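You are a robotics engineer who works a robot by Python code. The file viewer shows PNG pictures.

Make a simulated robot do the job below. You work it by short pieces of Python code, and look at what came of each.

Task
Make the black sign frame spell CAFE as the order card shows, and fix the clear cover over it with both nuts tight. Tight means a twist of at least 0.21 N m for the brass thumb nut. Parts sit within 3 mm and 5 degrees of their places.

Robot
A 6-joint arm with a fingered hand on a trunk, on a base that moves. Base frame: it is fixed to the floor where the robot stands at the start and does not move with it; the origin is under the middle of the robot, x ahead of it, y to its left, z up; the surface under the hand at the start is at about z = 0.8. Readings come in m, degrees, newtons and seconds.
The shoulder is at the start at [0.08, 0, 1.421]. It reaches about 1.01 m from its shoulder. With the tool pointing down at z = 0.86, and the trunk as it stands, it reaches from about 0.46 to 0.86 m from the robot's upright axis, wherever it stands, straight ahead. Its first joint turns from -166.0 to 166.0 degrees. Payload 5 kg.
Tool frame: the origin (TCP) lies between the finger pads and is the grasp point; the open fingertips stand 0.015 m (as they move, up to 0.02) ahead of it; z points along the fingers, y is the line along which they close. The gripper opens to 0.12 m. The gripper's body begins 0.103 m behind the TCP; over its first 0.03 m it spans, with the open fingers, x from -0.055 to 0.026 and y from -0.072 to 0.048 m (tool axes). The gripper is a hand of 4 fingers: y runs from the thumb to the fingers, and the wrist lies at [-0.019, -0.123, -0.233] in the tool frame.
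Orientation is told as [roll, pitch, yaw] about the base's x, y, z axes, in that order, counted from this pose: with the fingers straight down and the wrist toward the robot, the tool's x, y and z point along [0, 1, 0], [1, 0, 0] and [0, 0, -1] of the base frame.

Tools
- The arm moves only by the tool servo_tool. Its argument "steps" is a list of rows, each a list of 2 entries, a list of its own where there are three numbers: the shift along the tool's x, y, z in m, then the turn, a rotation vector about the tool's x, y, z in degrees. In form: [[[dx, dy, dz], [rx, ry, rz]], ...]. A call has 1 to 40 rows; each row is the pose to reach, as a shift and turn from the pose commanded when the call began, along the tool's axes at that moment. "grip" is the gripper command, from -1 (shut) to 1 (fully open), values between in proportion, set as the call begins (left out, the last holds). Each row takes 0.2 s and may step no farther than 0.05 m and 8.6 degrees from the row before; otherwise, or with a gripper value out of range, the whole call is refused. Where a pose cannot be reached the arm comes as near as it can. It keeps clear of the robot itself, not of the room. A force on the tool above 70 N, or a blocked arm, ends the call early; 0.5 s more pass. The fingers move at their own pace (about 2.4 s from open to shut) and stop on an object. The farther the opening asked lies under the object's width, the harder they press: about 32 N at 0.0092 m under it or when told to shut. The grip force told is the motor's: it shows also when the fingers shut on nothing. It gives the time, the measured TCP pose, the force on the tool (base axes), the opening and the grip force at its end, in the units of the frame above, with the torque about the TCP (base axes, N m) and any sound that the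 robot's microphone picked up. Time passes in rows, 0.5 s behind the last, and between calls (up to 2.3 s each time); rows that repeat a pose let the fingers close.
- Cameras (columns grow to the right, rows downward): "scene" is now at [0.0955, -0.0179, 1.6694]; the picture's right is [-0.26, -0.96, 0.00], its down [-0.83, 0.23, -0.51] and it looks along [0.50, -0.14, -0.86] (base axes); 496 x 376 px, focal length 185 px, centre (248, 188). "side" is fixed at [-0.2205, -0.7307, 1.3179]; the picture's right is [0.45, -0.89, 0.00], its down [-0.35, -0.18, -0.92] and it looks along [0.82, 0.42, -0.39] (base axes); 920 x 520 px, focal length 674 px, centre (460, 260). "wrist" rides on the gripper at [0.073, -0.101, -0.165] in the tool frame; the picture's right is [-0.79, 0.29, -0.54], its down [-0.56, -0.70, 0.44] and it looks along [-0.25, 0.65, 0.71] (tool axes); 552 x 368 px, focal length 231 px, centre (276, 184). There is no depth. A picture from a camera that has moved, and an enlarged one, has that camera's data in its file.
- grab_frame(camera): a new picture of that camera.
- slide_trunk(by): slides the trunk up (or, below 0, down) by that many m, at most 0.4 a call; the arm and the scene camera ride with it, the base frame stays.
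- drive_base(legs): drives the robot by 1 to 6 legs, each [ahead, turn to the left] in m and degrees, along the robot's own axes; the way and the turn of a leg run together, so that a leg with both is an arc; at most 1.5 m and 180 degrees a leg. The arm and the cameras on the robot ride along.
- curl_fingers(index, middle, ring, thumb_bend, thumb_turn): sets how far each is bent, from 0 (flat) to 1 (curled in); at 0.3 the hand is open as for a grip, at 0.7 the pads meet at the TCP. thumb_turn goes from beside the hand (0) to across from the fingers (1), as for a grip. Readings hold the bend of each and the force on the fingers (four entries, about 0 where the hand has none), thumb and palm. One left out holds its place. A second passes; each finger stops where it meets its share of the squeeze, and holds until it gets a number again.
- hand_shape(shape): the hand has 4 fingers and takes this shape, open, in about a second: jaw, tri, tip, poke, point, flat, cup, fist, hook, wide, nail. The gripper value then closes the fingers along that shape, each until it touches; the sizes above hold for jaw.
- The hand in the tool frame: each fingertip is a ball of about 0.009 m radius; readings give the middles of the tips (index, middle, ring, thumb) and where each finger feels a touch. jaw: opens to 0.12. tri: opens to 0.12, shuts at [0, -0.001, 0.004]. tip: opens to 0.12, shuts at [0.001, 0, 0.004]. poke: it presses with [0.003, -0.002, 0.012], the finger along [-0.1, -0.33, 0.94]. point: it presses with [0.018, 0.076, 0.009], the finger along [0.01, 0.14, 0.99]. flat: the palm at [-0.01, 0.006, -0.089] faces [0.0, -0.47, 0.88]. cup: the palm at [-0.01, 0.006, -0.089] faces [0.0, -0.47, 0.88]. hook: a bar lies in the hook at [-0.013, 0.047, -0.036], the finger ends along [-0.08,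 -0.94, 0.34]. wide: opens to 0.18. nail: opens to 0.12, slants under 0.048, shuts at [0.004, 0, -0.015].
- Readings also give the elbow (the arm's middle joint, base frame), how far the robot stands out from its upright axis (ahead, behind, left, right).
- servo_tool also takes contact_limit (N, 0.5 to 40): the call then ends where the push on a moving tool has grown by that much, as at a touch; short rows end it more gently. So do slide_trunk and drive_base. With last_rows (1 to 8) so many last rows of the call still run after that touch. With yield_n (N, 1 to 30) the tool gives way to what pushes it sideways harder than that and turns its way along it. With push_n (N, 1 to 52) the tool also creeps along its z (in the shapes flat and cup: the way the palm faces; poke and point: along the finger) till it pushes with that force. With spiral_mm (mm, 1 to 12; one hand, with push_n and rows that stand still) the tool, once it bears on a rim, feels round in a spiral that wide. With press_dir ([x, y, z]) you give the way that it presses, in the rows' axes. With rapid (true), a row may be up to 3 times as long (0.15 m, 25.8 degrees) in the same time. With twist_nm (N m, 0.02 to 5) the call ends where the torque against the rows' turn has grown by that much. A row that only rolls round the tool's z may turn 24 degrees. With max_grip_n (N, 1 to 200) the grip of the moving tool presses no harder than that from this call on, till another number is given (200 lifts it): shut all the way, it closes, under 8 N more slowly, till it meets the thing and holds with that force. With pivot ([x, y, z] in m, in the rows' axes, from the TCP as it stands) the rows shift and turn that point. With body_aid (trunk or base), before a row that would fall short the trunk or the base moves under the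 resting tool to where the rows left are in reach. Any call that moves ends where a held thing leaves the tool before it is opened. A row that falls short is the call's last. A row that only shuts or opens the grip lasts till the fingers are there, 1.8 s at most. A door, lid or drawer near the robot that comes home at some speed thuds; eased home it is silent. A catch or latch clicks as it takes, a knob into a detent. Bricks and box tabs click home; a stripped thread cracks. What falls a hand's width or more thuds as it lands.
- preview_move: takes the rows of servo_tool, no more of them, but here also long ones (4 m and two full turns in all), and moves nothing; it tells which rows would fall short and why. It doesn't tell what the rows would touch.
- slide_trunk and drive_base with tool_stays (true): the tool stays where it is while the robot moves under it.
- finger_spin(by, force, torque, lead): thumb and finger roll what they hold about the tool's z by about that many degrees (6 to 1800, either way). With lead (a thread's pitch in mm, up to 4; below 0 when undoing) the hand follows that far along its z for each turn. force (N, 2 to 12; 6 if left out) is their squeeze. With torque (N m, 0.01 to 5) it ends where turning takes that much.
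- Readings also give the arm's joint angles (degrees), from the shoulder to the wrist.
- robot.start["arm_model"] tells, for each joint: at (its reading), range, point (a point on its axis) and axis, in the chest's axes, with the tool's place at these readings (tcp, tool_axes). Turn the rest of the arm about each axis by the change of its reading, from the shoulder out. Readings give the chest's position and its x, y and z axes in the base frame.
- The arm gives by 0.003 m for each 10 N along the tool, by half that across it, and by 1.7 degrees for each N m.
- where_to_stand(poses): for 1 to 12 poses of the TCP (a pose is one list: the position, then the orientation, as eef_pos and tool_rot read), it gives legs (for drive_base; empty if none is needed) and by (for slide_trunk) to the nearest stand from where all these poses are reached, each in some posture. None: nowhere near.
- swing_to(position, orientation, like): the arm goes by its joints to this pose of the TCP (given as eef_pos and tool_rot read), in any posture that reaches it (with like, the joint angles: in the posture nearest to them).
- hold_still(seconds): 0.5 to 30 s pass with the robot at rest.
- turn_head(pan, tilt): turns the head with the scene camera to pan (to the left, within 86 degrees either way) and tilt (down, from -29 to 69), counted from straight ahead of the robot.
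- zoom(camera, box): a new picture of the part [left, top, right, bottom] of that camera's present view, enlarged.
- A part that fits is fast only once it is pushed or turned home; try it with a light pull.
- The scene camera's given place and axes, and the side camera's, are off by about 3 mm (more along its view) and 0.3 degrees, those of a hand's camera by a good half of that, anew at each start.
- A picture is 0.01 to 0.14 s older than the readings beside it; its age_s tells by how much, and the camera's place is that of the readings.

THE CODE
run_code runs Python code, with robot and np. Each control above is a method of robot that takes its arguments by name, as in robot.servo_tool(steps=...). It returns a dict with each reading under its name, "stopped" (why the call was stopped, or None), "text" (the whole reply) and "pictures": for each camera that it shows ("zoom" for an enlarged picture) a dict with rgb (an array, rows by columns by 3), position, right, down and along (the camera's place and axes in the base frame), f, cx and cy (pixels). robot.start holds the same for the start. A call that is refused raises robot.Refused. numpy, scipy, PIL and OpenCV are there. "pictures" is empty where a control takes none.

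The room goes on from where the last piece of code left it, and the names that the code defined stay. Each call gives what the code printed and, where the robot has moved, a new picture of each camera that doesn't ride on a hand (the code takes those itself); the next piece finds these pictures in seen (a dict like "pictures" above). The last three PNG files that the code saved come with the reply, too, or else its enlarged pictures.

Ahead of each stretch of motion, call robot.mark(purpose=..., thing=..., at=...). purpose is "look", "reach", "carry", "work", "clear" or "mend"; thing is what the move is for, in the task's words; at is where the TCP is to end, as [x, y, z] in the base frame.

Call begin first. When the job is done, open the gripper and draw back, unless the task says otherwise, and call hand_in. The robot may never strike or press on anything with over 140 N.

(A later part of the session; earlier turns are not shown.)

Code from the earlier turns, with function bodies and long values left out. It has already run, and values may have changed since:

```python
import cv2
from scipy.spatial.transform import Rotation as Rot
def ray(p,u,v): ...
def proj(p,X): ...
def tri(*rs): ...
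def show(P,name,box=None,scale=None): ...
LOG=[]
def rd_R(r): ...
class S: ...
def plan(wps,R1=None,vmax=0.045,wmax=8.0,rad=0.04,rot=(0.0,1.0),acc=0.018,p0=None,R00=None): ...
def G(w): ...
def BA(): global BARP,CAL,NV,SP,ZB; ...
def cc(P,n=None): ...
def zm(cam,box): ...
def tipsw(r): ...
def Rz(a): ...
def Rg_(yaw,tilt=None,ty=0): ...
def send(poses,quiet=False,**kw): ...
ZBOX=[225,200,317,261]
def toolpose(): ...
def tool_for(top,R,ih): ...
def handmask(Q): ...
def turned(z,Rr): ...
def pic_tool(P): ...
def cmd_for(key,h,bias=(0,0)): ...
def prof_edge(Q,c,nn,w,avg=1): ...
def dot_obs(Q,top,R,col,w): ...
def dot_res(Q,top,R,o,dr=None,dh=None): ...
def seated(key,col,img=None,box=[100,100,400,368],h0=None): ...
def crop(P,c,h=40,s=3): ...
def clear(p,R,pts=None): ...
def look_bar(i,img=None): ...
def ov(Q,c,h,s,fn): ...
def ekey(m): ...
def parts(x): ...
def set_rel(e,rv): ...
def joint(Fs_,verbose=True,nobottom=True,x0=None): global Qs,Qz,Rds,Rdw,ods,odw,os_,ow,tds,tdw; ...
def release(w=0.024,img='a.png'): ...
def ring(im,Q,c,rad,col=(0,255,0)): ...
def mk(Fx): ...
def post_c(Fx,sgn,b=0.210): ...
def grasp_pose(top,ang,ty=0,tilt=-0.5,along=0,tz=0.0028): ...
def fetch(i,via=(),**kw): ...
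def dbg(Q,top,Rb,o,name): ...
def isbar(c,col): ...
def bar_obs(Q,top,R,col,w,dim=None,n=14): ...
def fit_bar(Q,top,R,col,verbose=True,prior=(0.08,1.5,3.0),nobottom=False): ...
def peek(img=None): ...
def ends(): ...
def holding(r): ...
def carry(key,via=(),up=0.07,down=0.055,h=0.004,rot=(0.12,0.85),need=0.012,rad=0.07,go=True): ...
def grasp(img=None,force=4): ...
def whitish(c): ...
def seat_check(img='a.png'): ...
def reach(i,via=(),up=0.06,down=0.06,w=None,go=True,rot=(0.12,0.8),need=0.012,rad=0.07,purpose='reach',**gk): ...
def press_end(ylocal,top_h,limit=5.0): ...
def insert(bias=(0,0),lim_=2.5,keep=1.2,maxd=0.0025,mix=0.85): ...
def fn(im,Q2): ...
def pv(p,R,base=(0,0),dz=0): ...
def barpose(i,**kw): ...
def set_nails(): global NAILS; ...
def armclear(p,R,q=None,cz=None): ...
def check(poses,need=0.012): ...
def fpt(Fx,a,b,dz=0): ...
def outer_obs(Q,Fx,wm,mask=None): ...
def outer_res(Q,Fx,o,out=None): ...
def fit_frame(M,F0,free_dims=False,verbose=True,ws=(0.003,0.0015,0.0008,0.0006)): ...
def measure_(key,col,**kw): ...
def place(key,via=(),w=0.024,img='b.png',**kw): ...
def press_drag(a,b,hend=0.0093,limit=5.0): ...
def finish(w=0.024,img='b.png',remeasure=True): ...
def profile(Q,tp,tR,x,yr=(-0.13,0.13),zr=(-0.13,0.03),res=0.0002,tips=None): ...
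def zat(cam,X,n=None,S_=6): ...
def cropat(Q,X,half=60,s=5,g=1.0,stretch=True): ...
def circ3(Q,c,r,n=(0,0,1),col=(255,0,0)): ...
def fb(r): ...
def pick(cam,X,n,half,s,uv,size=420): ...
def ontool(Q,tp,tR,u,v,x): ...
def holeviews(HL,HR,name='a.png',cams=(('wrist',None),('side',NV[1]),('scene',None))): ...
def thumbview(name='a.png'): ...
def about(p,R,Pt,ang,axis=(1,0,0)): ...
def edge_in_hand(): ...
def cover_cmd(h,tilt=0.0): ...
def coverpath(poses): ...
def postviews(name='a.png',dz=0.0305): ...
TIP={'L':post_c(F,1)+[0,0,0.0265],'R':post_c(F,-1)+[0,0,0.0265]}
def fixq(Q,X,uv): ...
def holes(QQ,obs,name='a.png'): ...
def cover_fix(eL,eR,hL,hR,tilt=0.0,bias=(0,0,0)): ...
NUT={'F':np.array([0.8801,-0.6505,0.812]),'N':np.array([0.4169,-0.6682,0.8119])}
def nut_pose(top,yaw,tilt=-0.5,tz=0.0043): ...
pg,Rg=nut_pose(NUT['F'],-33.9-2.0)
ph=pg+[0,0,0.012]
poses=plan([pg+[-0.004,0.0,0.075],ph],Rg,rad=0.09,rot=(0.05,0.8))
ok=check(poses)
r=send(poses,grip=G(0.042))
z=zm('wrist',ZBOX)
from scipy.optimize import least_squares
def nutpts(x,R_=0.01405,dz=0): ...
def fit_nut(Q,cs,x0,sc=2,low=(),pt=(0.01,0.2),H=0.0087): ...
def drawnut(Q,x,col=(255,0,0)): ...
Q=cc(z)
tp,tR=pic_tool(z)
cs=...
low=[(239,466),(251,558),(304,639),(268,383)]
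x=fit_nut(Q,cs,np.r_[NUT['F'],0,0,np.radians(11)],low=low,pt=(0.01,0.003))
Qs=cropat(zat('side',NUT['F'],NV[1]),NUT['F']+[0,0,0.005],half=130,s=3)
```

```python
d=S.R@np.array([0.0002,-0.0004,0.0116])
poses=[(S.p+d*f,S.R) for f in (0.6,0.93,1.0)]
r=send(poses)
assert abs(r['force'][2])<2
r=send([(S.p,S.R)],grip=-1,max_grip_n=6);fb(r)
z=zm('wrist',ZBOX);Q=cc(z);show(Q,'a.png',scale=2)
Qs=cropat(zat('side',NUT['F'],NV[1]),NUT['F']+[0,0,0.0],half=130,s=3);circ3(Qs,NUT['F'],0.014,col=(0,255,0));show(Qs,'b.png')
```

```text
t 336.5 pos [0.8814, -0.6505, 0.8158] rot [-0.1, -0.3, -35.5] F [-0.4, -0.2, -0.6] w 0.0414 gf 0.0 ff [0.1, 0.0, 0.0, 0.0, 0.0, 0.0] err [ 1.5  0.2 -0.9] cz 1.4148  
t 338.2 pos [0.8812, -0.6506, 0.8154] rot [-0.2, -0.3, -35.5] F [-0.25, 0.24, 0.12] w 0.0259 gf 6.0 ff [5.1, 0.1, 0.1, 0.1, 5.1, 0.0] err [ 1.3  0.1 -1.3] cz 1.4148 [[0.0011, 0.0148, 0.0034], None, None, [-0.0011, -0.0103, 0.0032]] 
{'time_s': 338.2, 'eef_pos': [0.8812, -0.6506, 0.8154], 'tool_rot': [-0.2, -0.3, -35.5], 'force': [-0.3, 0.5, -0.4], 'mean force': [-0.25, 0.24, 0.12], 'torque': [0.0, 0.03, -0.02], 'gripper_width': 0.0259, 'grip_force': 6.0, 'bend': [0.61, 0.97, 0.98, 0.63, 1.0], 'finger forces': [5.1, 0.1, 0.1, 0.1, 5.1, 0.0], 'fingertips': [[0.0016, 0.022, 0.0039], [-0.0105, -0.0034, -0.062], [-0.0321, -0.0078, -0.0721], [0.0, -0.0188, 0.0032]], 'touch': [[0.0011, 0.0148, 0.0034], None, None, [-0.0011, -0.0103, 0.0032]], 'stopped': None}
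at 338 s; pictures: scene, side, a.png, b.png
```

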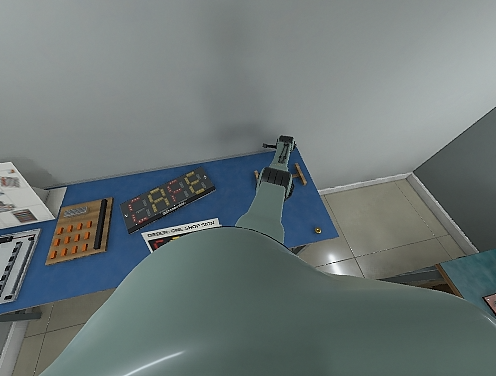

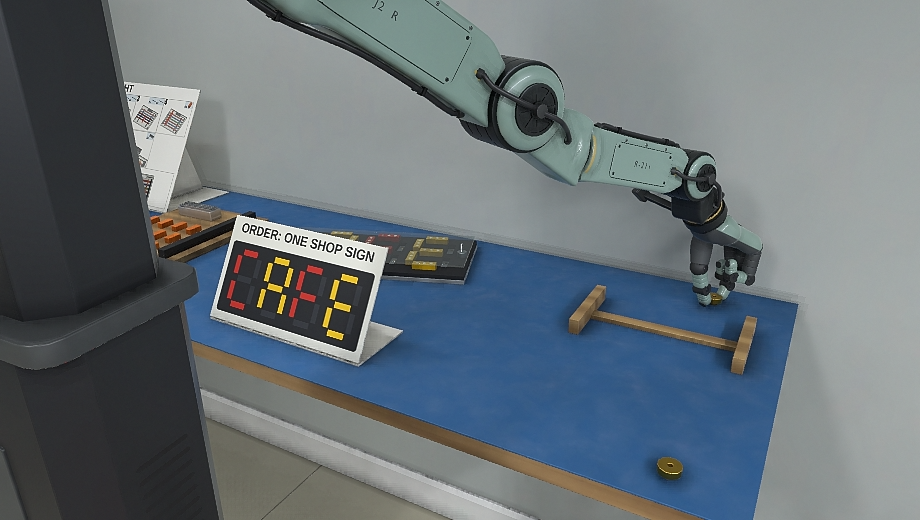

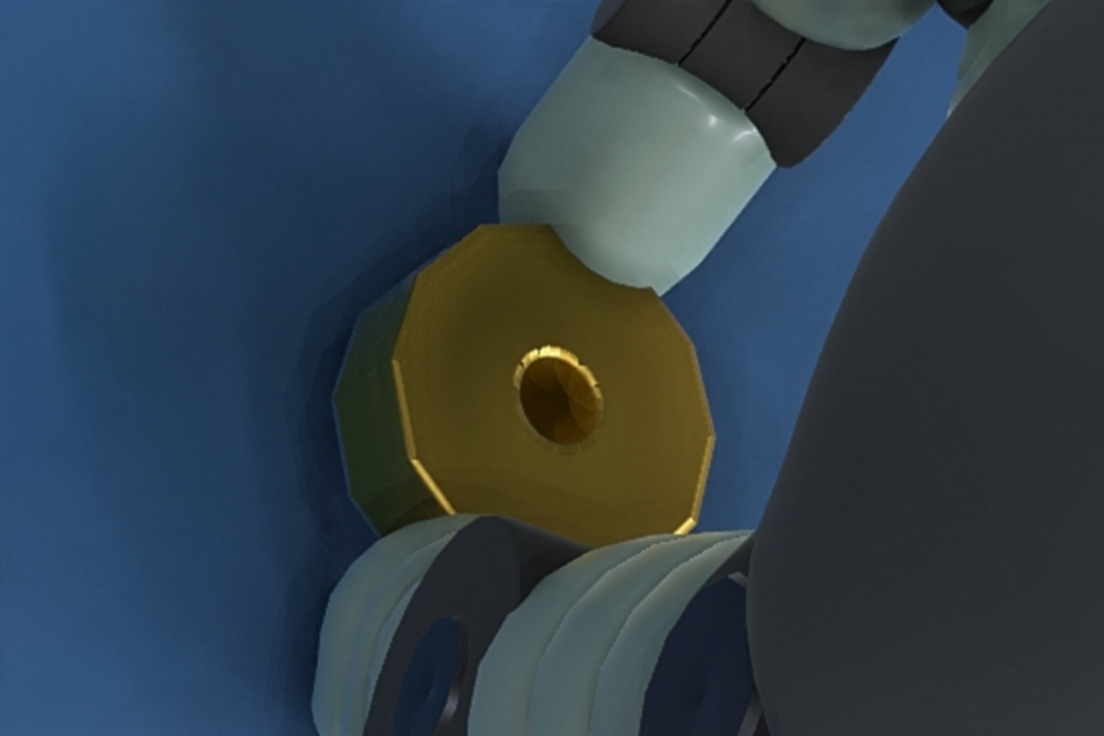

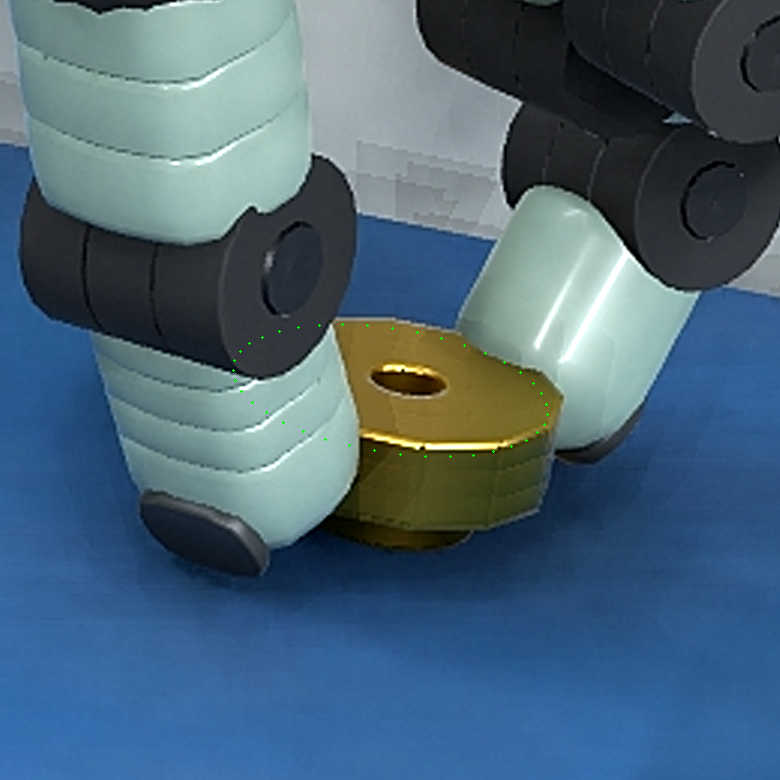

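```python
tp,tR=pic_tool(z)
cs=[(482,225),(417,273),(394,361),(411,460),(697,347),(715,438),(693,525)]
low=[(333,397),(351,497),(360,313)]
x=fit_nut(Q,cs,np.r_[NUT['F']+[0.002,-0.001,0],0,0,np.radians(11)],low=low,pt=(0.01,0.003))
print('tp',tp,'nut in tool',tR.T@(x[:3]-tp))
hw=ray(Q,559/2,400/2);hs=ray(Qs,408,380)
X,e=tri(hw,hs);print('hole tri',X,e,'in tool',tR.T@(X-tp))
for yaw in (-36,-20,0,15):
    pp,Rp=nut_pose(TIP['R']+[0,0,0.016],yaw)
    q,e,c=armclear(pp,Rp,np.array(S.r['joint angles']));print(yaw,np.round(q),e,c,min(clear(pp,Rp).values()))
```

```text
nut [ 0.8826 -0.6522  0.8118] tilt [0.07 0.07] phase 13.7 rms 0.96 sd [0.12 0.3  0.45 0.16 0.16 0.16]
tp [ 0.8809 -0.651   0.8163] nut in tool [-0.      0.0021  0.0045]
hole tri [ 0.8825 -0.6518  0.8123] [7.130678412031543e-05, 7.130678412035746e-05] in tool [0.0003 0.0017 0.004 ]
-36 [-12.  23.   0.  80. -28. -78.  49.] 6.052659660108589e-07 0.09478763969854323 0.17825466166262588
-20 [ -9.  20.   0.  84. -19. -72.  31.] 3.2586699256041445e-07 0.09230704532452755 0.17024429431918936
0 [ -4.  19.   0.  85.  -3. -67.   5.] 1.18624036257604e-07 0.09100313909821908 0.1710798308569446
15 [ -1.  20.   0.  84.   9. -68. -14.] 1.6756856237942192e-05 0.09309679690660007 0.17551350216261555
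at 338 s; pictures: none, as the robot has not moved
```

```python
S.nh=np.array([0.0002,0.0018,0.0042])
Rp=Rg_(-10,-0.5);S.off=np.array([0.0006,0.0002,-0.0002])
pp=TIP['R']+[0,0,0.017]-Rp@S.nh-S.off
poses=plan([S.p+[0,0,0.06],pp+[0,0,0.028],pp],Rp,rad=0.05,rot=(0.12,0.8),acc=0.014)
ok=check(poses);print(np.round([p for p,R in poses],4))
assert ok
robot.mark(purpose='carry',thing='brass thumb nut',at=list(map(float,pp-[0,0,0.004])))
r=send(poses);fb(r)
def nutviews(s_):
    X=TIP[s_]+[0,0,0.004]
    z=zm('wrist',[215,205,307,266]);Qw=cc(z)
    Qs=cropat(zat('side',X,NV[1]),X,half=110,s=4)
    show(Qw,'a.png',scale=2);show(Qs,'b.png');return z,Qw,Qs
z,Qw,Qs=nutviews('R')
```

```text
rows 15 ik 0.0000 forearm-card 0.092 hand-card 0.168 wr j6min -72 j4min 33 dq 12 every row is in reach
[[ 0.8799 -0.6507  0.8305]
 [ 0.8794 -0.6449  0.8571]
 [ 0.8765 -0.6109  0.8773]
 [ 0.8728 -0.5668  0.8791]
 [ 0.8691 -0.5227  0.8803]
 [ 0.8653 -0.4786  0.8815]
 [ 0.8616 -0.4345  0.8828]
 [ 0.8578 -0.3904  0.884 ]
 [ 0.8541 -0.3463  0.8853]
 [ 0.8504 -0.3022  0.8865]
 [ 0.8469 -0.2611  0.8876]
 [ 0.8441 -0.2282  0.8879]
 [ 0.8421 -0.2042  0.8824]
 [ 0.8413 -0.195   0.8698]
 [ 0.8413 -0.1948  0.8615]]
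t 341.7 pos [0.8406, -0.1941, 0.8608] rot [-0.1, -0.2, -9.6] F [-0.5, -0.5, -0.4] w 0.0247 gf 6.2 ff [4.2, 0.1, 0.0, 0.1, 4.3, 0.0] err [-0.7  0.7 -0.7] cz 1.4148 [[0.0001, 0.0154, 0.0041], None, None, [-0.0006, -0.0105, 0.003]] 
{'time_s': 341.7, 'eef_pos': [0.8406, -0.1941, 0.8608], 'tool_rot': [-0.1, -0.2, -9.6], 'force': [-0.5, -0.5, -0.4], 'mean force': None, 'torque': [-0.02, -0.01, -0.02], 'gripper_width': 0.0247, 'grip_force': 6.2, 'bend': [0.61, 1.0, 1.0, 0.63, 1.0], 'finger forces': [4.2, 0.1, 0.0, 0.1, 4.3, 0.0], 'fingertips': [[0.0016, 0.022, 0.0039], [-0.0112, -0.0019, -0.069], [-0.0331, -0.0049, -0.0776], [0.0, -0.0188, 0.0032]], 'touch': [[0.0001, 0.0154, 0.0041], None, None, [-0.0006, -0.0105, 0.003]], 'stopped': None}
at 342 s; pictures: scene, side, a.png, b.png
```

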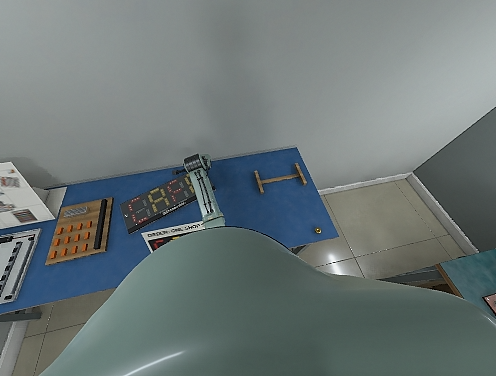

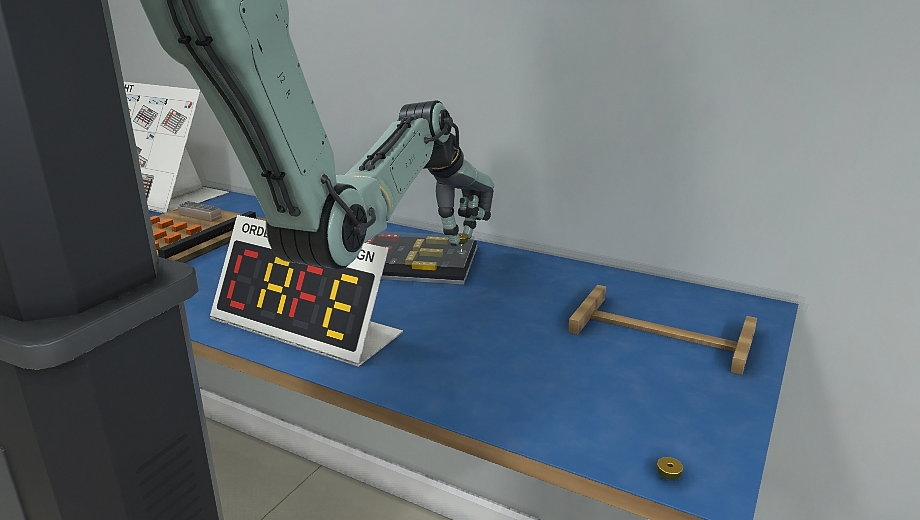

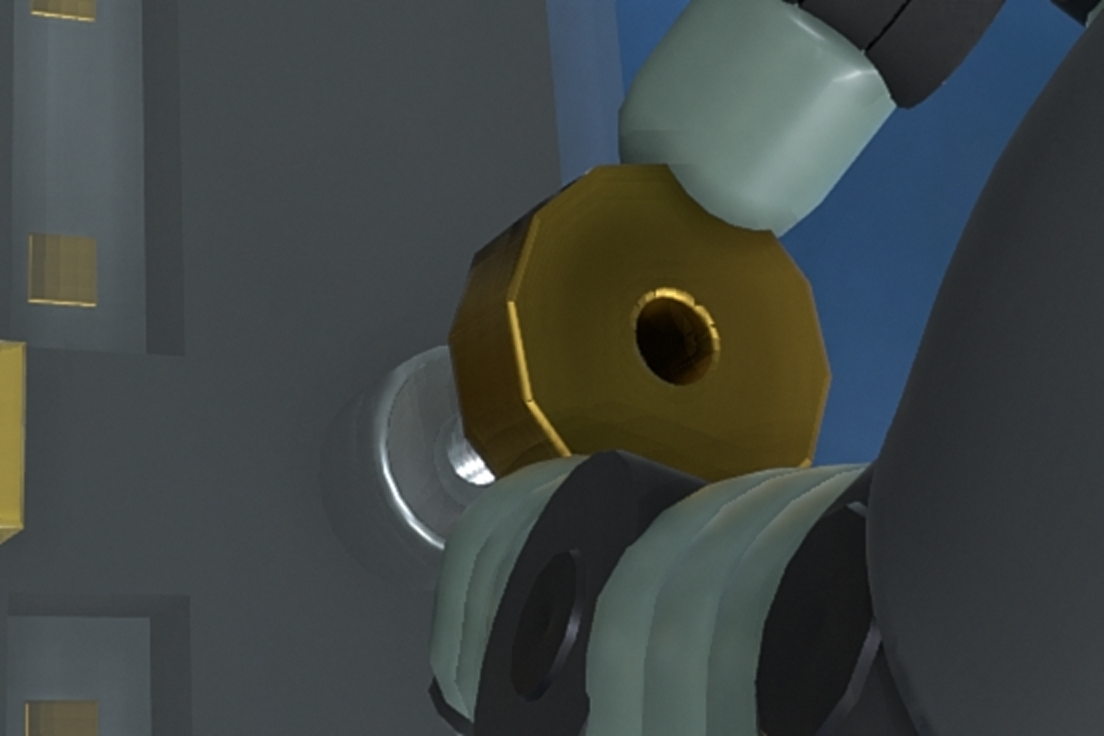

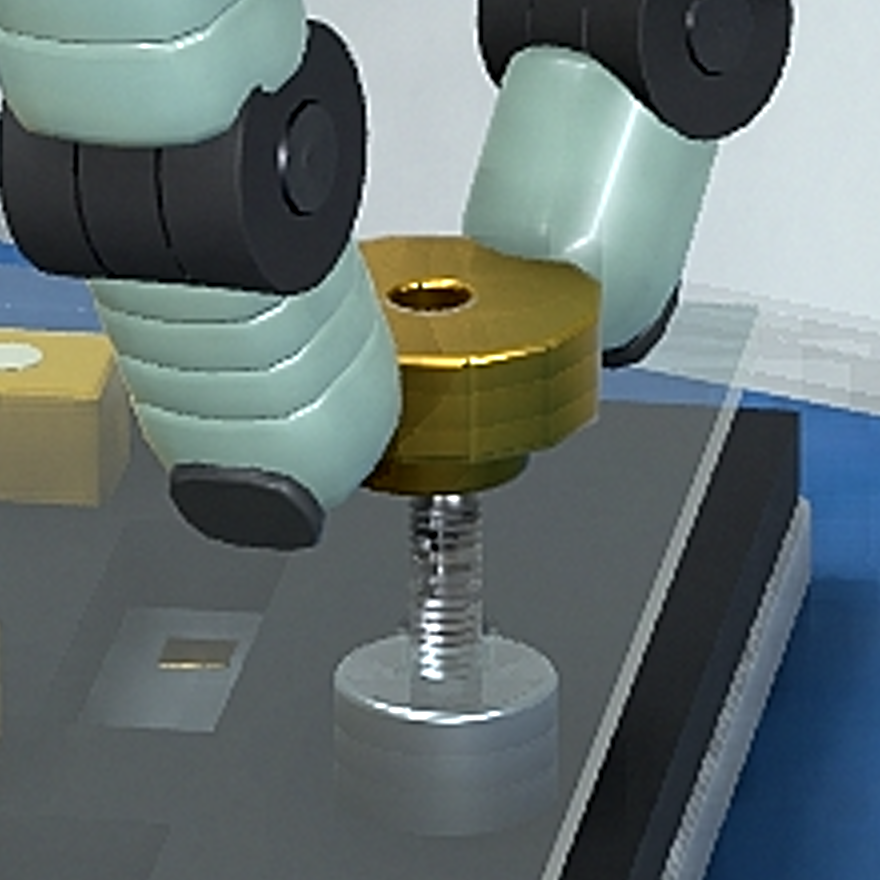

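```python
tp,tR=pic_tool(z)
X,e=tri(ray(Qw,676/2,336/2),ray(Qs,432,295));print('hole tri',X,e,'in tool',tR.T@(X-tp))
cs=[(596,166),(533,214),(509,301),(525,400),(812,288),(831,377),(810,462)]
low=[(448,339),(465,439),(474,255)]
x=fit_nut(Qw,cs,np.r_[X,0,0,np.radians(13.7+26)],low=low,pt=(0.0003,0.1))
def big(Q,s):
    Q2=dict(Q);Q2.update(f=Q['f']*s,cx=Q['cx']*s,cy=Q['cy']*s,rgb=cv2.resize(np.asarray(Q['rgb']),None,fx=s,fy=s,interpolation=cv2.INTER_CUBIC));return Q2
A=cropat(Qw,TIP['R']-[0,0,0.012],half=95,s=5);B=dict(Qs);B['rgb']=Qs['rgb'].copy()
for Q_ in (A,B):
    circ3(Q_,TIP['R']-[0,0,0.0165],0.009,col=(0,255,255));circ3(Q_,TIP['R']-[0,0,0.0165],0.003,col=(255,0,255));circ3(Q_,TIP['R']-[0,0,0.0125],0.00375,col=(255,255,0));circ3(Q_,TIP['R']-[0,0,0.0265],0.009,col=(0,255,0));drawnut(Q_,x)
show(A,'a.png');show(B,'b.png')
```

```text
hole tri [ 0.8419 -0.1945  0.8567] [0.0005192767450868465, 0.000519276745086686] in tool [-0.      0.0027  0.0043]
nut [ 0.8411 -0.194   0.8567] tilt [0.03 1.45] phase 39.5 rms 0.98 sd [0.14 0.13 0.26 0.35 0.42 0.21]
at 342 s; pictures: a.png, b.png
```

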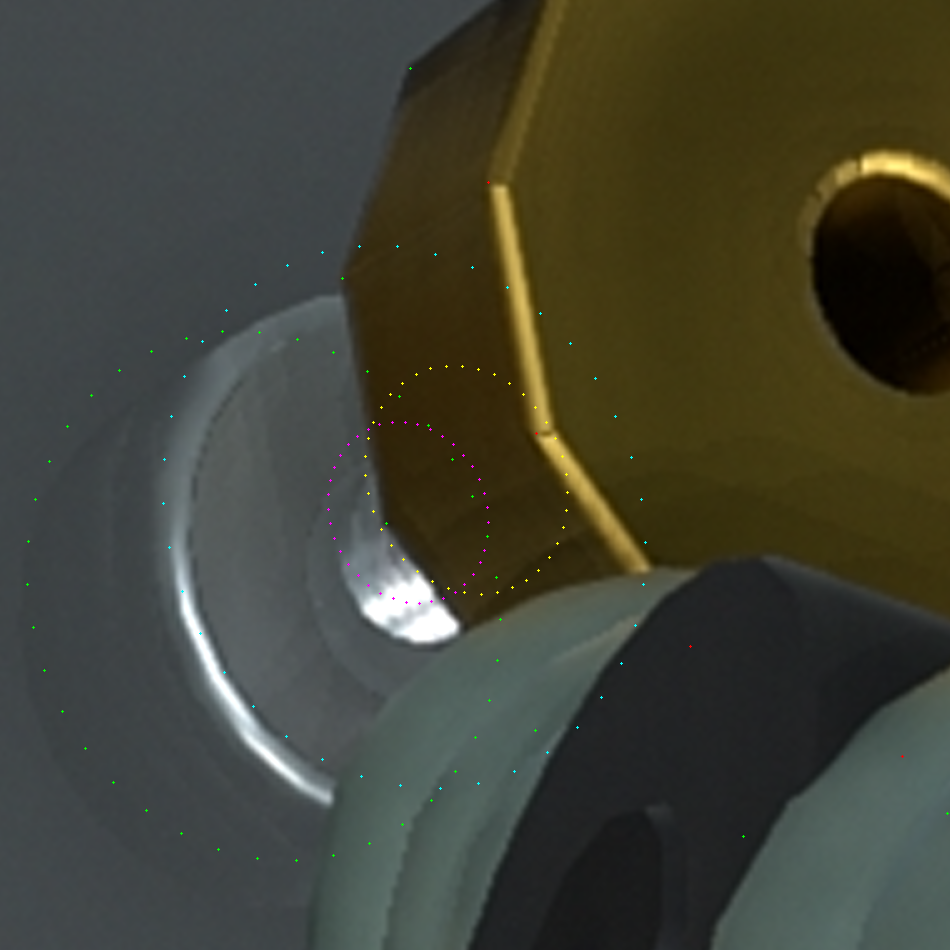

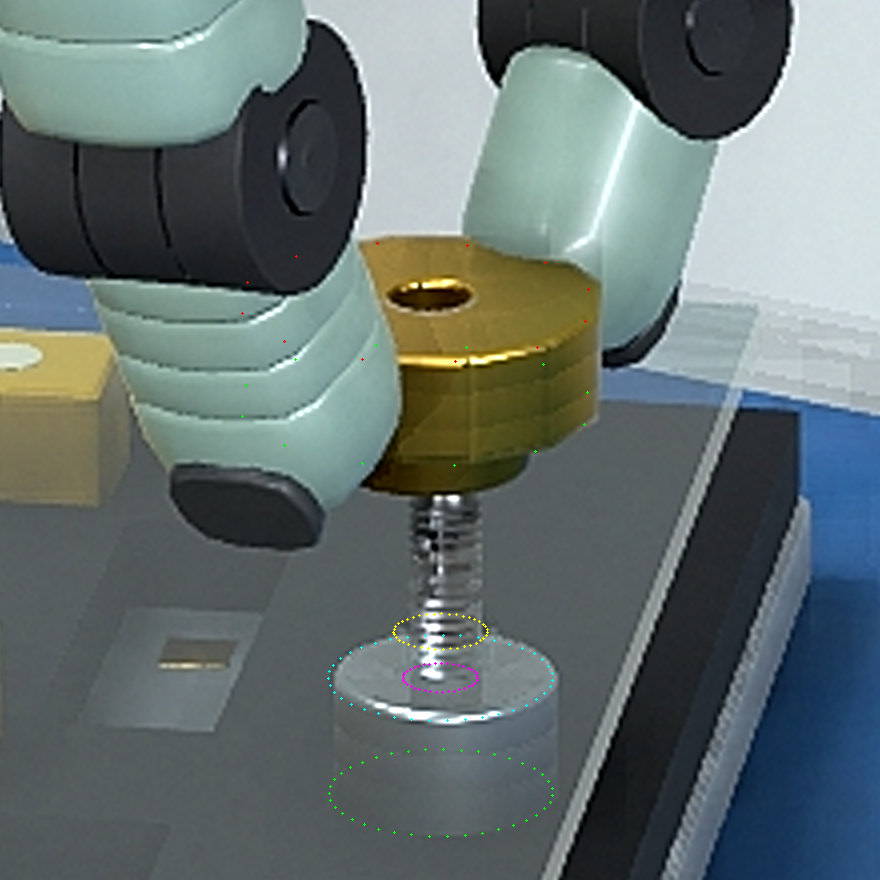

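```python
def fitcirc(Q,X,r_,pts):
    """image shift that puts the predicted circle on the given points"""
    t=np.linspace(0,2*np.pi,720)[:,None];U=proj(Q,X+r_*np.c_[np.cos(t),np.sin(t),0*t]);pts=np.array(pts,float)
    f=lambda d:[np.min(np.linalg.norm(U+d-p,axis=1)) for p in pts]
    best=min((least_squares(f,d0,diff_step=None,x_scale=5) for d0 in ([1,1],[10,40],[-20,-20],[20,-20],[-20,20])),key=lambda s:s.cost)
    print('shift',np.round(best.x,1),'res',np.round(best.fun,1));return best.x
C0=TIP['R']-[0,0,0.0165]
dA=fitcirc(A,C0,0.009,[(340,295),(290,302),(240,325),(200,365),(172,450),(168,540),(183,640),(225,725),(275,778),(330,806)])
dA2=fitcirc(A,C0,0.003,[(341,555),(350,595),(385,632),(425,643),(458,630)])
dB=fitcirc(B,C0,0.009,[(333,680),(559,682),(446,725),(380,641),(520,645)])
def shq(Q,d): Q2=dict(Q);Q2['cx']=Q['cx']+d[0];Q2['cy']=Q['cy']+d[1];return Q2
Qw2=shq(Qw,(dA+dA2)/2/5);Qs2=shq(Qs,dB)
X,e=tri(ray(Qw2,676/2,336/2),ray(Qs2,432,295));print('hole - tip',np.round((X-TIP['R'])*1e3,2),np.round(np.array(e)*1e3,2))
x=fit_nut(Qw2,cs,np.r_[X,0,0,np.radians(13.7+26)],low=low,pt=(0.0001,0.1));print(np.round((x[:3]-TIP['R'])*1e3,2))
B=dict(Qs2);B['rgb']=Qs['rgb'].copy();drawnut(B,x);Rn=nutpts(x)[1];circ3(B,x[:3]-Rn[:,2]*0.014,0.0075,col=(255,255,0));show(B,'b.png',scale=1.3)
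```

```text
shift [-4.4 41. ] res [6.1 1.2 7.3 8.6 3.2 9.  2.4 3.2 5.  0.6]
shift [ 8.4 38.7] res [3.6 1.3 2.  1.1 3.6]
shift [5.4 0.5] res [0.8 1.1 3.6 2.9 1. ]
hole - tip [-0.89  0.82 16.5 ] [0.13 0.13]
nut [ 0.8423 -0.1937  0.8566] tilt [-0.1   1.07] phase 39.6 rms 1.0 sd [0.07 0.06 0.1  0.34 0.42 0.21]
[-1.43  1.07 16.52]
at 342 s; pictures: b.png
```

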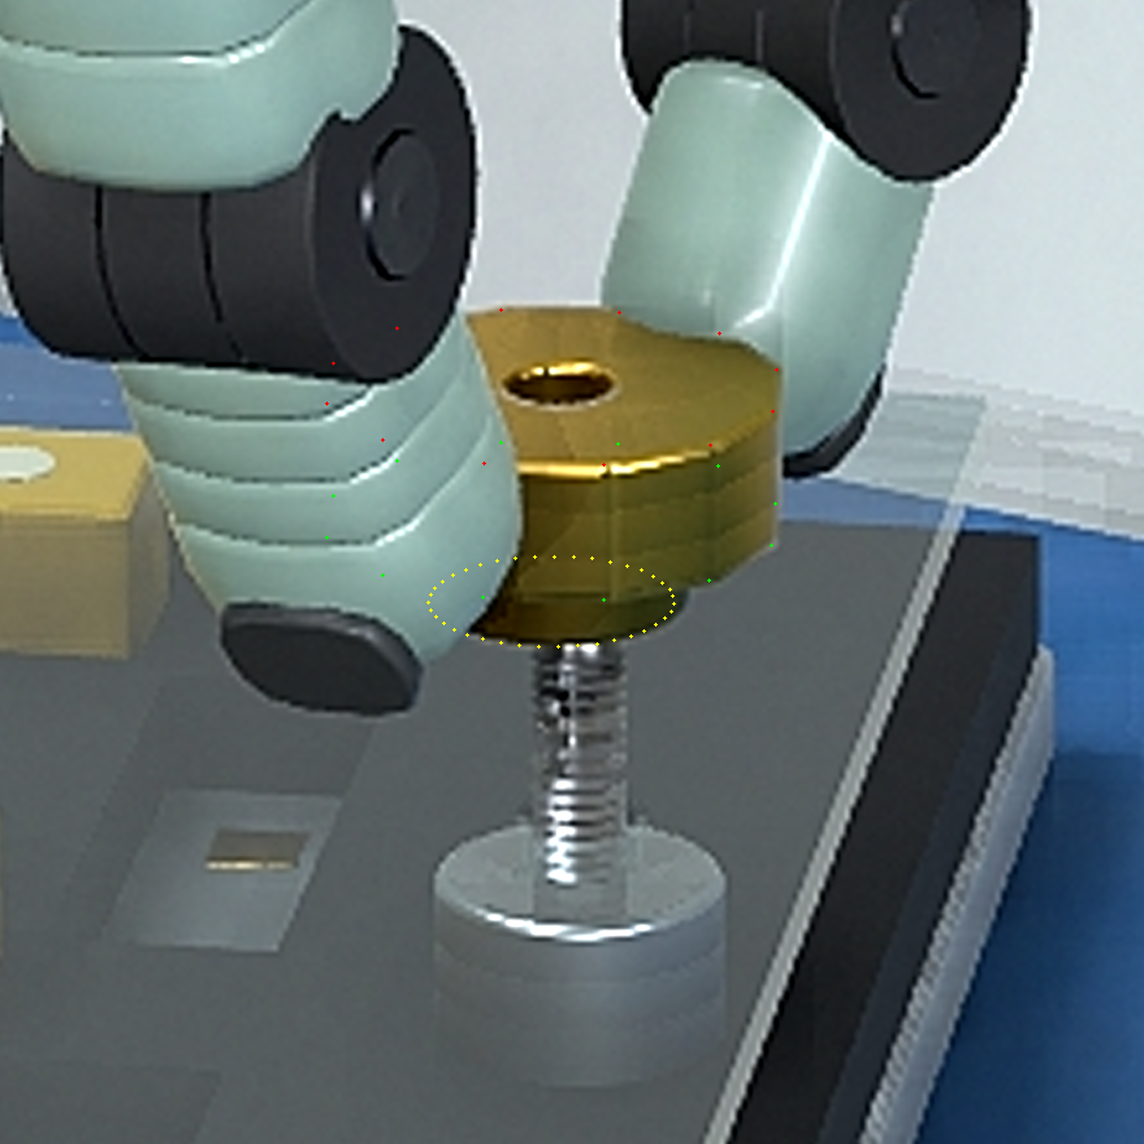

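```python
p0=S.p+[0.0011,-0.00085,0]
poses=[(p0-[0,0,d],S.R) for d in (0.0008,0.0016,0.0024,0.0032,0.004,0.0048,0.0056,0.0064,0.0072)]
Rkeep=S.R.copy()
r=send(poses,contact_limit=2.0);fb(r);print(r['text'][:300]);print(S.p-p0)
z,Qw,Qs=nutviews('R')
```

```text
t 343.8 pos [0.8426, -0.1952, 0.8543] rot [0.0, -0.3, -9.6] F [1.4, 0.5, 0.1] w 0.0247 gf 5.9 ff [4.0, 0.1, 0.1, 0.0, 4.5, 0.0] err [ 0.2  0.5 -0. ] cz 1.4148 [[0.0014, 0.0154, 0.0034], None, None, [0.0002, -0.0109, 0.0019]] 
{'time_s': 343.8, 'eef_pos': [0.8426, -0.1952, 0.8543], 'tool_rot': [0.0, -0.3, -9.6], 'force': [1.4, 0.5, 0.1], 'mean force': None, 'torque': [0.0, 0.05, -0.01], 'gripper_width': 0.0247, 'grip_force': 5.9, 'bend': [0.61, 1.0, 1.0, 0.63, 1.0], 'finger forces': [4.0, 0.1, 0.1, 0.0, 4.5, 0.0], 'fingertips': [[0.0016, 0.022, 0.0039], [-0.0112, -0.0019, -0.069], [-0.0331, -0.0049, -0.0776], [0.0, -0.0188, 0.0032]], 'touch': [[0.0014, 0.0154, 0.0034], None, None, [0.0002, -0.0109, 0.0019]], 'stopped': None}
time_s: 343.8
eef_pos: [0.8426, -0.1952, 0.8543]
tool_rot: [0.0, -0.3, -9.6]
force: [1.4, 0.5, 0.1]
torque: [0.0, 0.05, -0.01]
gripper_width: 0.0247
grip_force: 5.9
shape: tip
bend: [0.61, 1.0, 1.0, 0.63, 1.0]
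finger forces: [4.0, 0.1, 0.1, 0.0, 4.5, 0.0]
fingertips: [[0.0016, 0.022, 0.0039], [-0.01
[ 0.      0.     -0.0072]
at 344 s; pictures: scene, side, a.png, b.png
```

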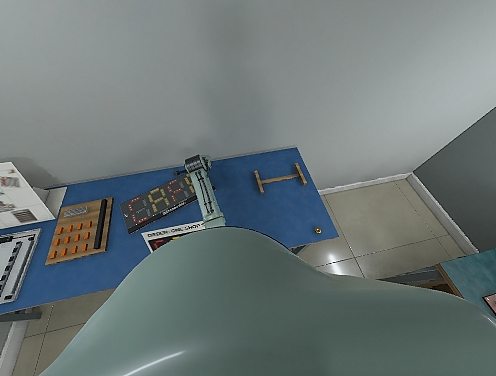

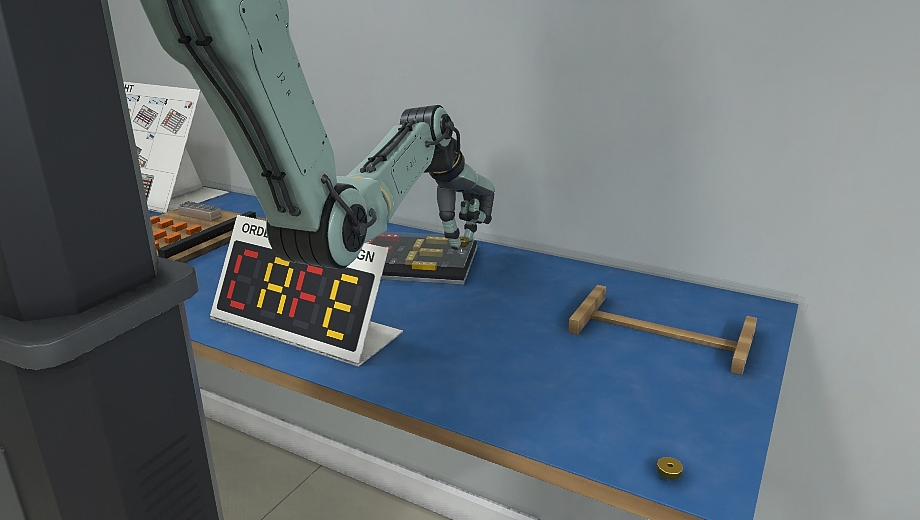

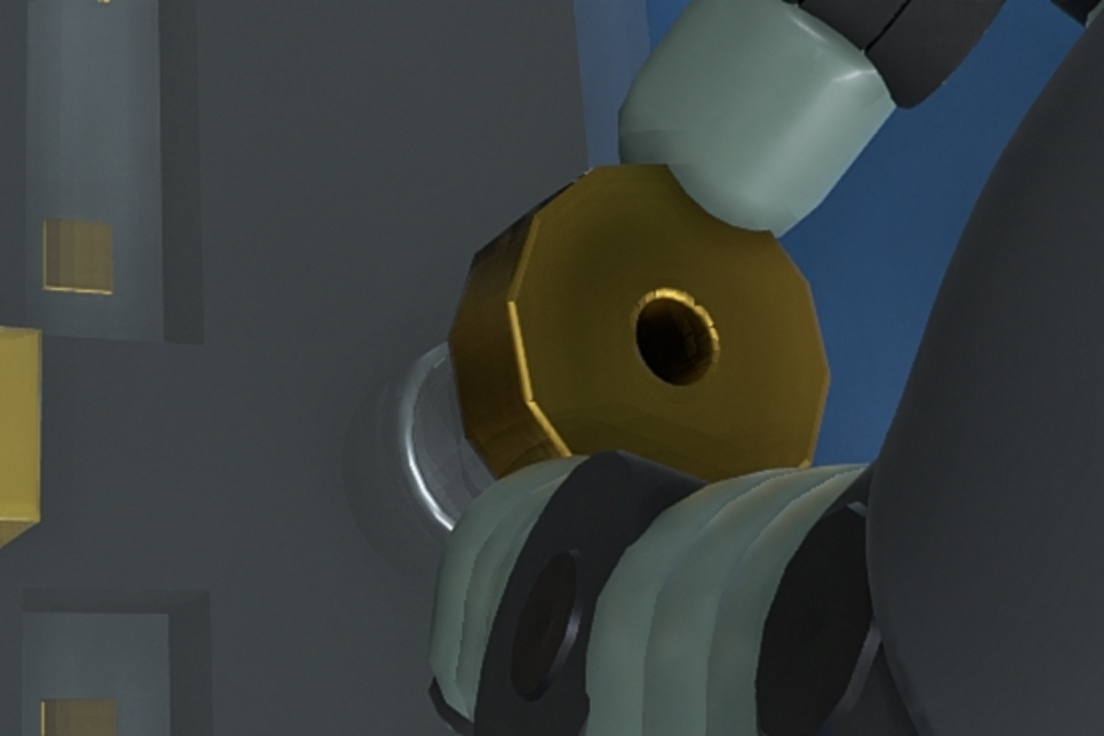

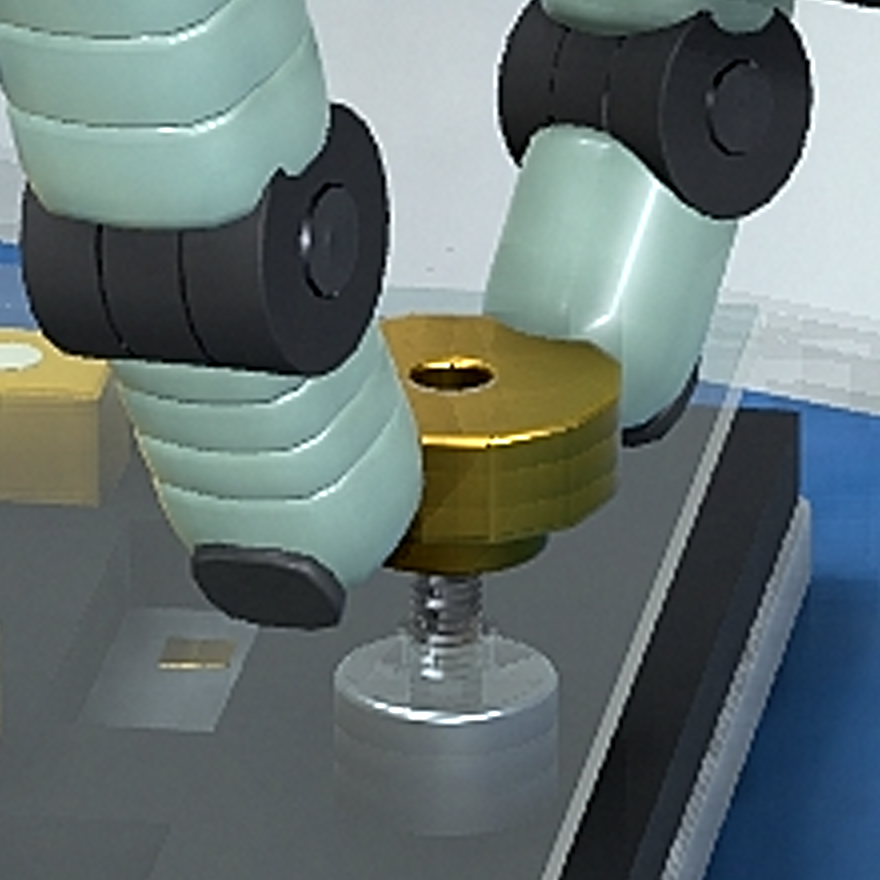

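```python
p0=S.p+[0.0001,0.0002,0]
poses=[(p0-[0,0,d],S.R) for d in np.arange(1,10)*0.0008]
r=send(poses,contact_limit=2.0);fb(r);print(r['text'][:100]);print(S.p-p0)
z,Qw,Qs=nutviews('R')
```

```text
STOP: stopped in row 7: the force on the tool changed by as much as was asked; the commanded pose now lies on the row's line, as far along as the tool got
t 345.7 pos [0.8407, -0.1961, 0.8503] rot [0.0, -0.3, -9.6] F [-0.3, -0.2, -0.4] w 0.0245 gf 6.0 ff [4.5, 0.1, 0.1, 0.1, 5.5, 0.0] err [-1.8 -0.6 -0.2] cz 1.4142 [[0.0012, 0.0148, 0.0044], None, None, [-0.0003, -0.0125, 0.0026]] 
{'time_s': 345.7, 'eef_pos': [0.8407, -0.1961, 0.8503], 'tool_rot': [0.0, -0.3, -9.6], 'force': [-0.3, -0.2, -0.4], 'mean force': None, 'torque': [-0.02, 0.02, -0.02], 'gripper_width': 0.0245, 'grip_force': 6.0, 'bend': [0.62, 1.0, 1.0, 0.63, 1.0], 'finger forces': [4.5, 0.1, 0.1, 0.1, 5.5, 0.0], 'fingertips': [[0.001, 0.0219, 0.0044], [-0.0112, -0.0019, -0.069], [-0.0331, -0.0049, -0.0776], [0.0002, -0.0202, 0.0026]], 'touch': [[0.0012, 0.0148, 0.0044], None, None, [-0.0003, -0.0125, 0.0026]], 'stopped': "stopped in row 7: the force on the tool changed by as much as was asked; the commanded pose now lies on the row's line, as far along as the tool got"}
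time_s: 345.7
eef_pos: [0.8407, -0.1961, 0.8503]
tool_rot: [0.0, -0.3, -9.6]
force: [-0.3, -0.2, -0.
[ 0.      0.     -0.0038]
at 346 s; pictures: scene, side, a.png, b.png
```

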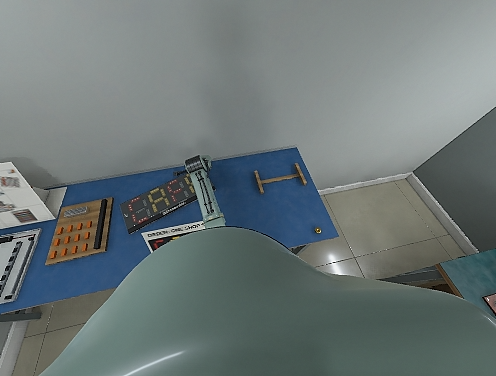

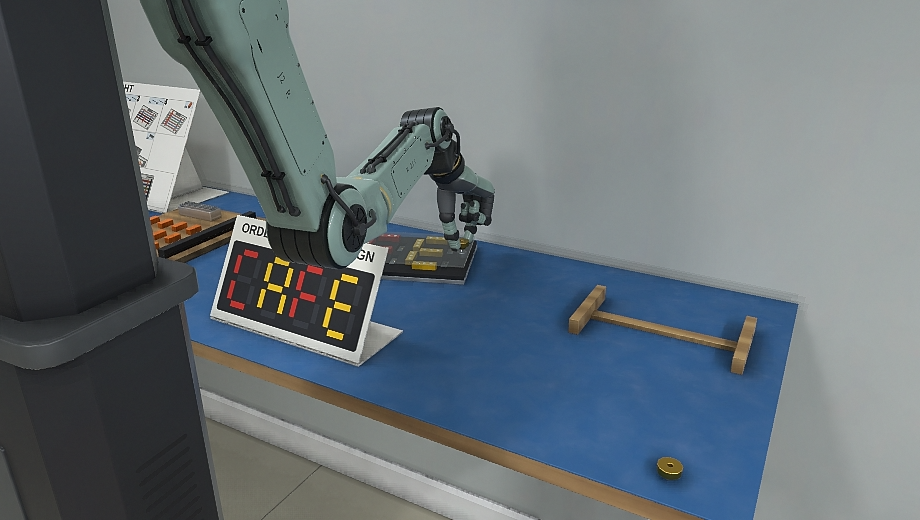

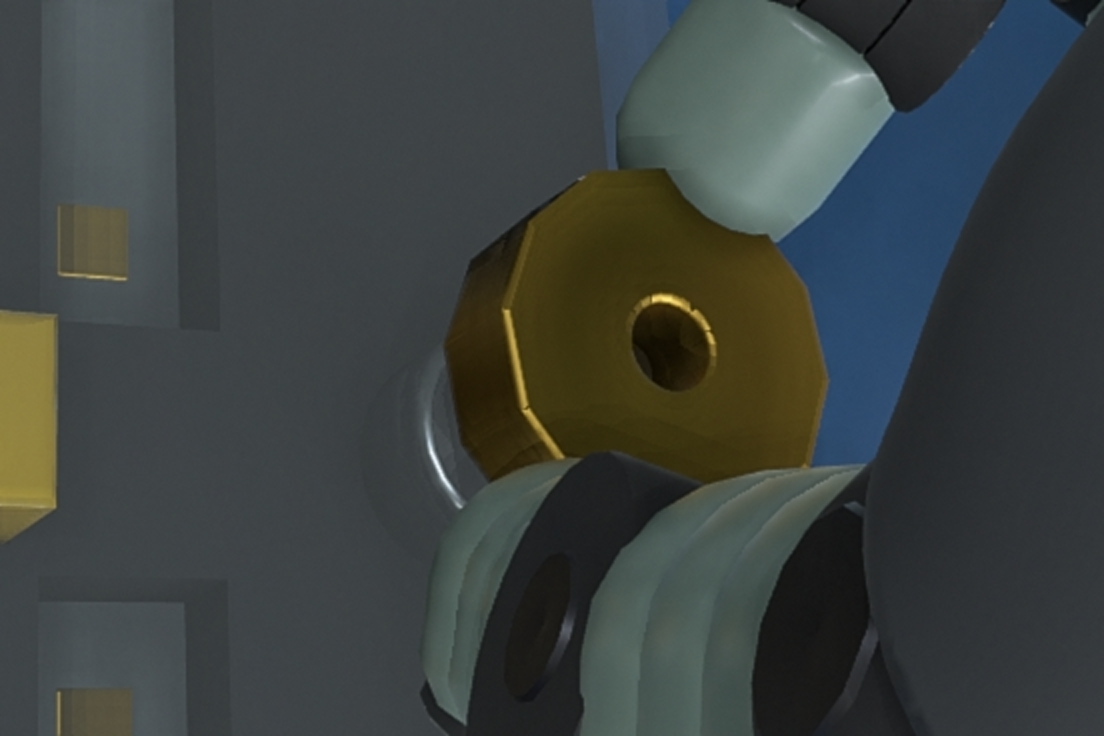

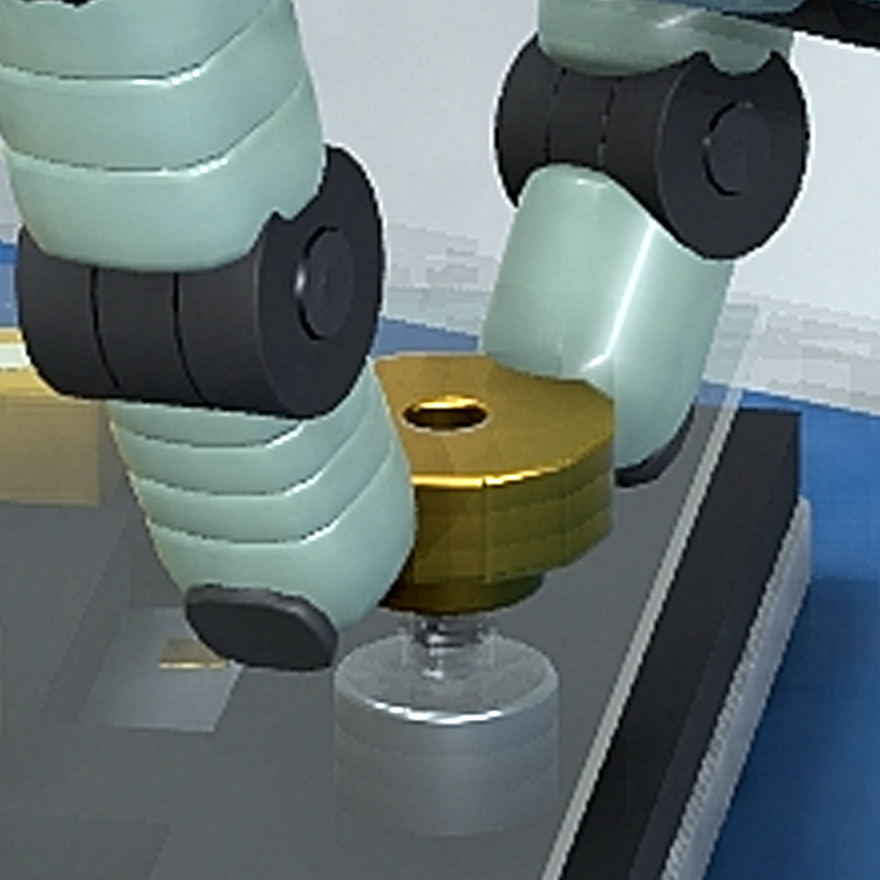

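```python
robot.mark(purpose='work',thing='brass thumb nut',at=list(map(float,S.p-[0,0,0.0047])))
r=robot.finger_spin(by=720,lead=1,force=6,torque=0.28);S.r=r;print(r['text'])
z,Qw,Qs=nutviews('R')
```

```text
time_s: 381.7
eef_pos: [0.8428, -0.1963, 0.8489]
tool_rot: [0.0, -0.3, -9.6]
force: [-0.6, -0.5, 0.0]
torque: [0.0, 0.02, 0.0]
gripper_width: 0.0283
grip_force: 0.1
shape: tip
bend: [0.6, 0.96, 0.97, 0.63, 1.0]
finger forces: [0.0, 0.1, 0.1, 0.1, 0.0, 0.0]
fingertips: [[0.0074, 0.0246, 0.0064], [-0.0107, -0.0021, -0.061], [-0.0325, -0.0073, -0.0698], [-0.0051, -0.0228, 0.004]]
joint angles: [-6.3, 19.2, 0.0, 83.9, -10.8, -67.3, 17.8]
elbow: [0.3826, -0.2348, 1.0428]
trunk travel left (down, up): [-0.693, 0.147]
robot x, y, heading: [0.1321, -0.2582, 0.9]
stands out: [0.771, 0.296, 0.338, 0.338]
chest position: [0.1307, -0.258, 1.4142]
chest axes: [[0.9999, 0.014, 0.0], [-0.014, 0.9999, 0.0], [0.0, 0.0, 1.0]]
head pan, tilt: [-15.3, 59.1]
fingers rolled: 718.0
strokes: 18
at 382 s; pictures: scene, side, a.png, b.png
```

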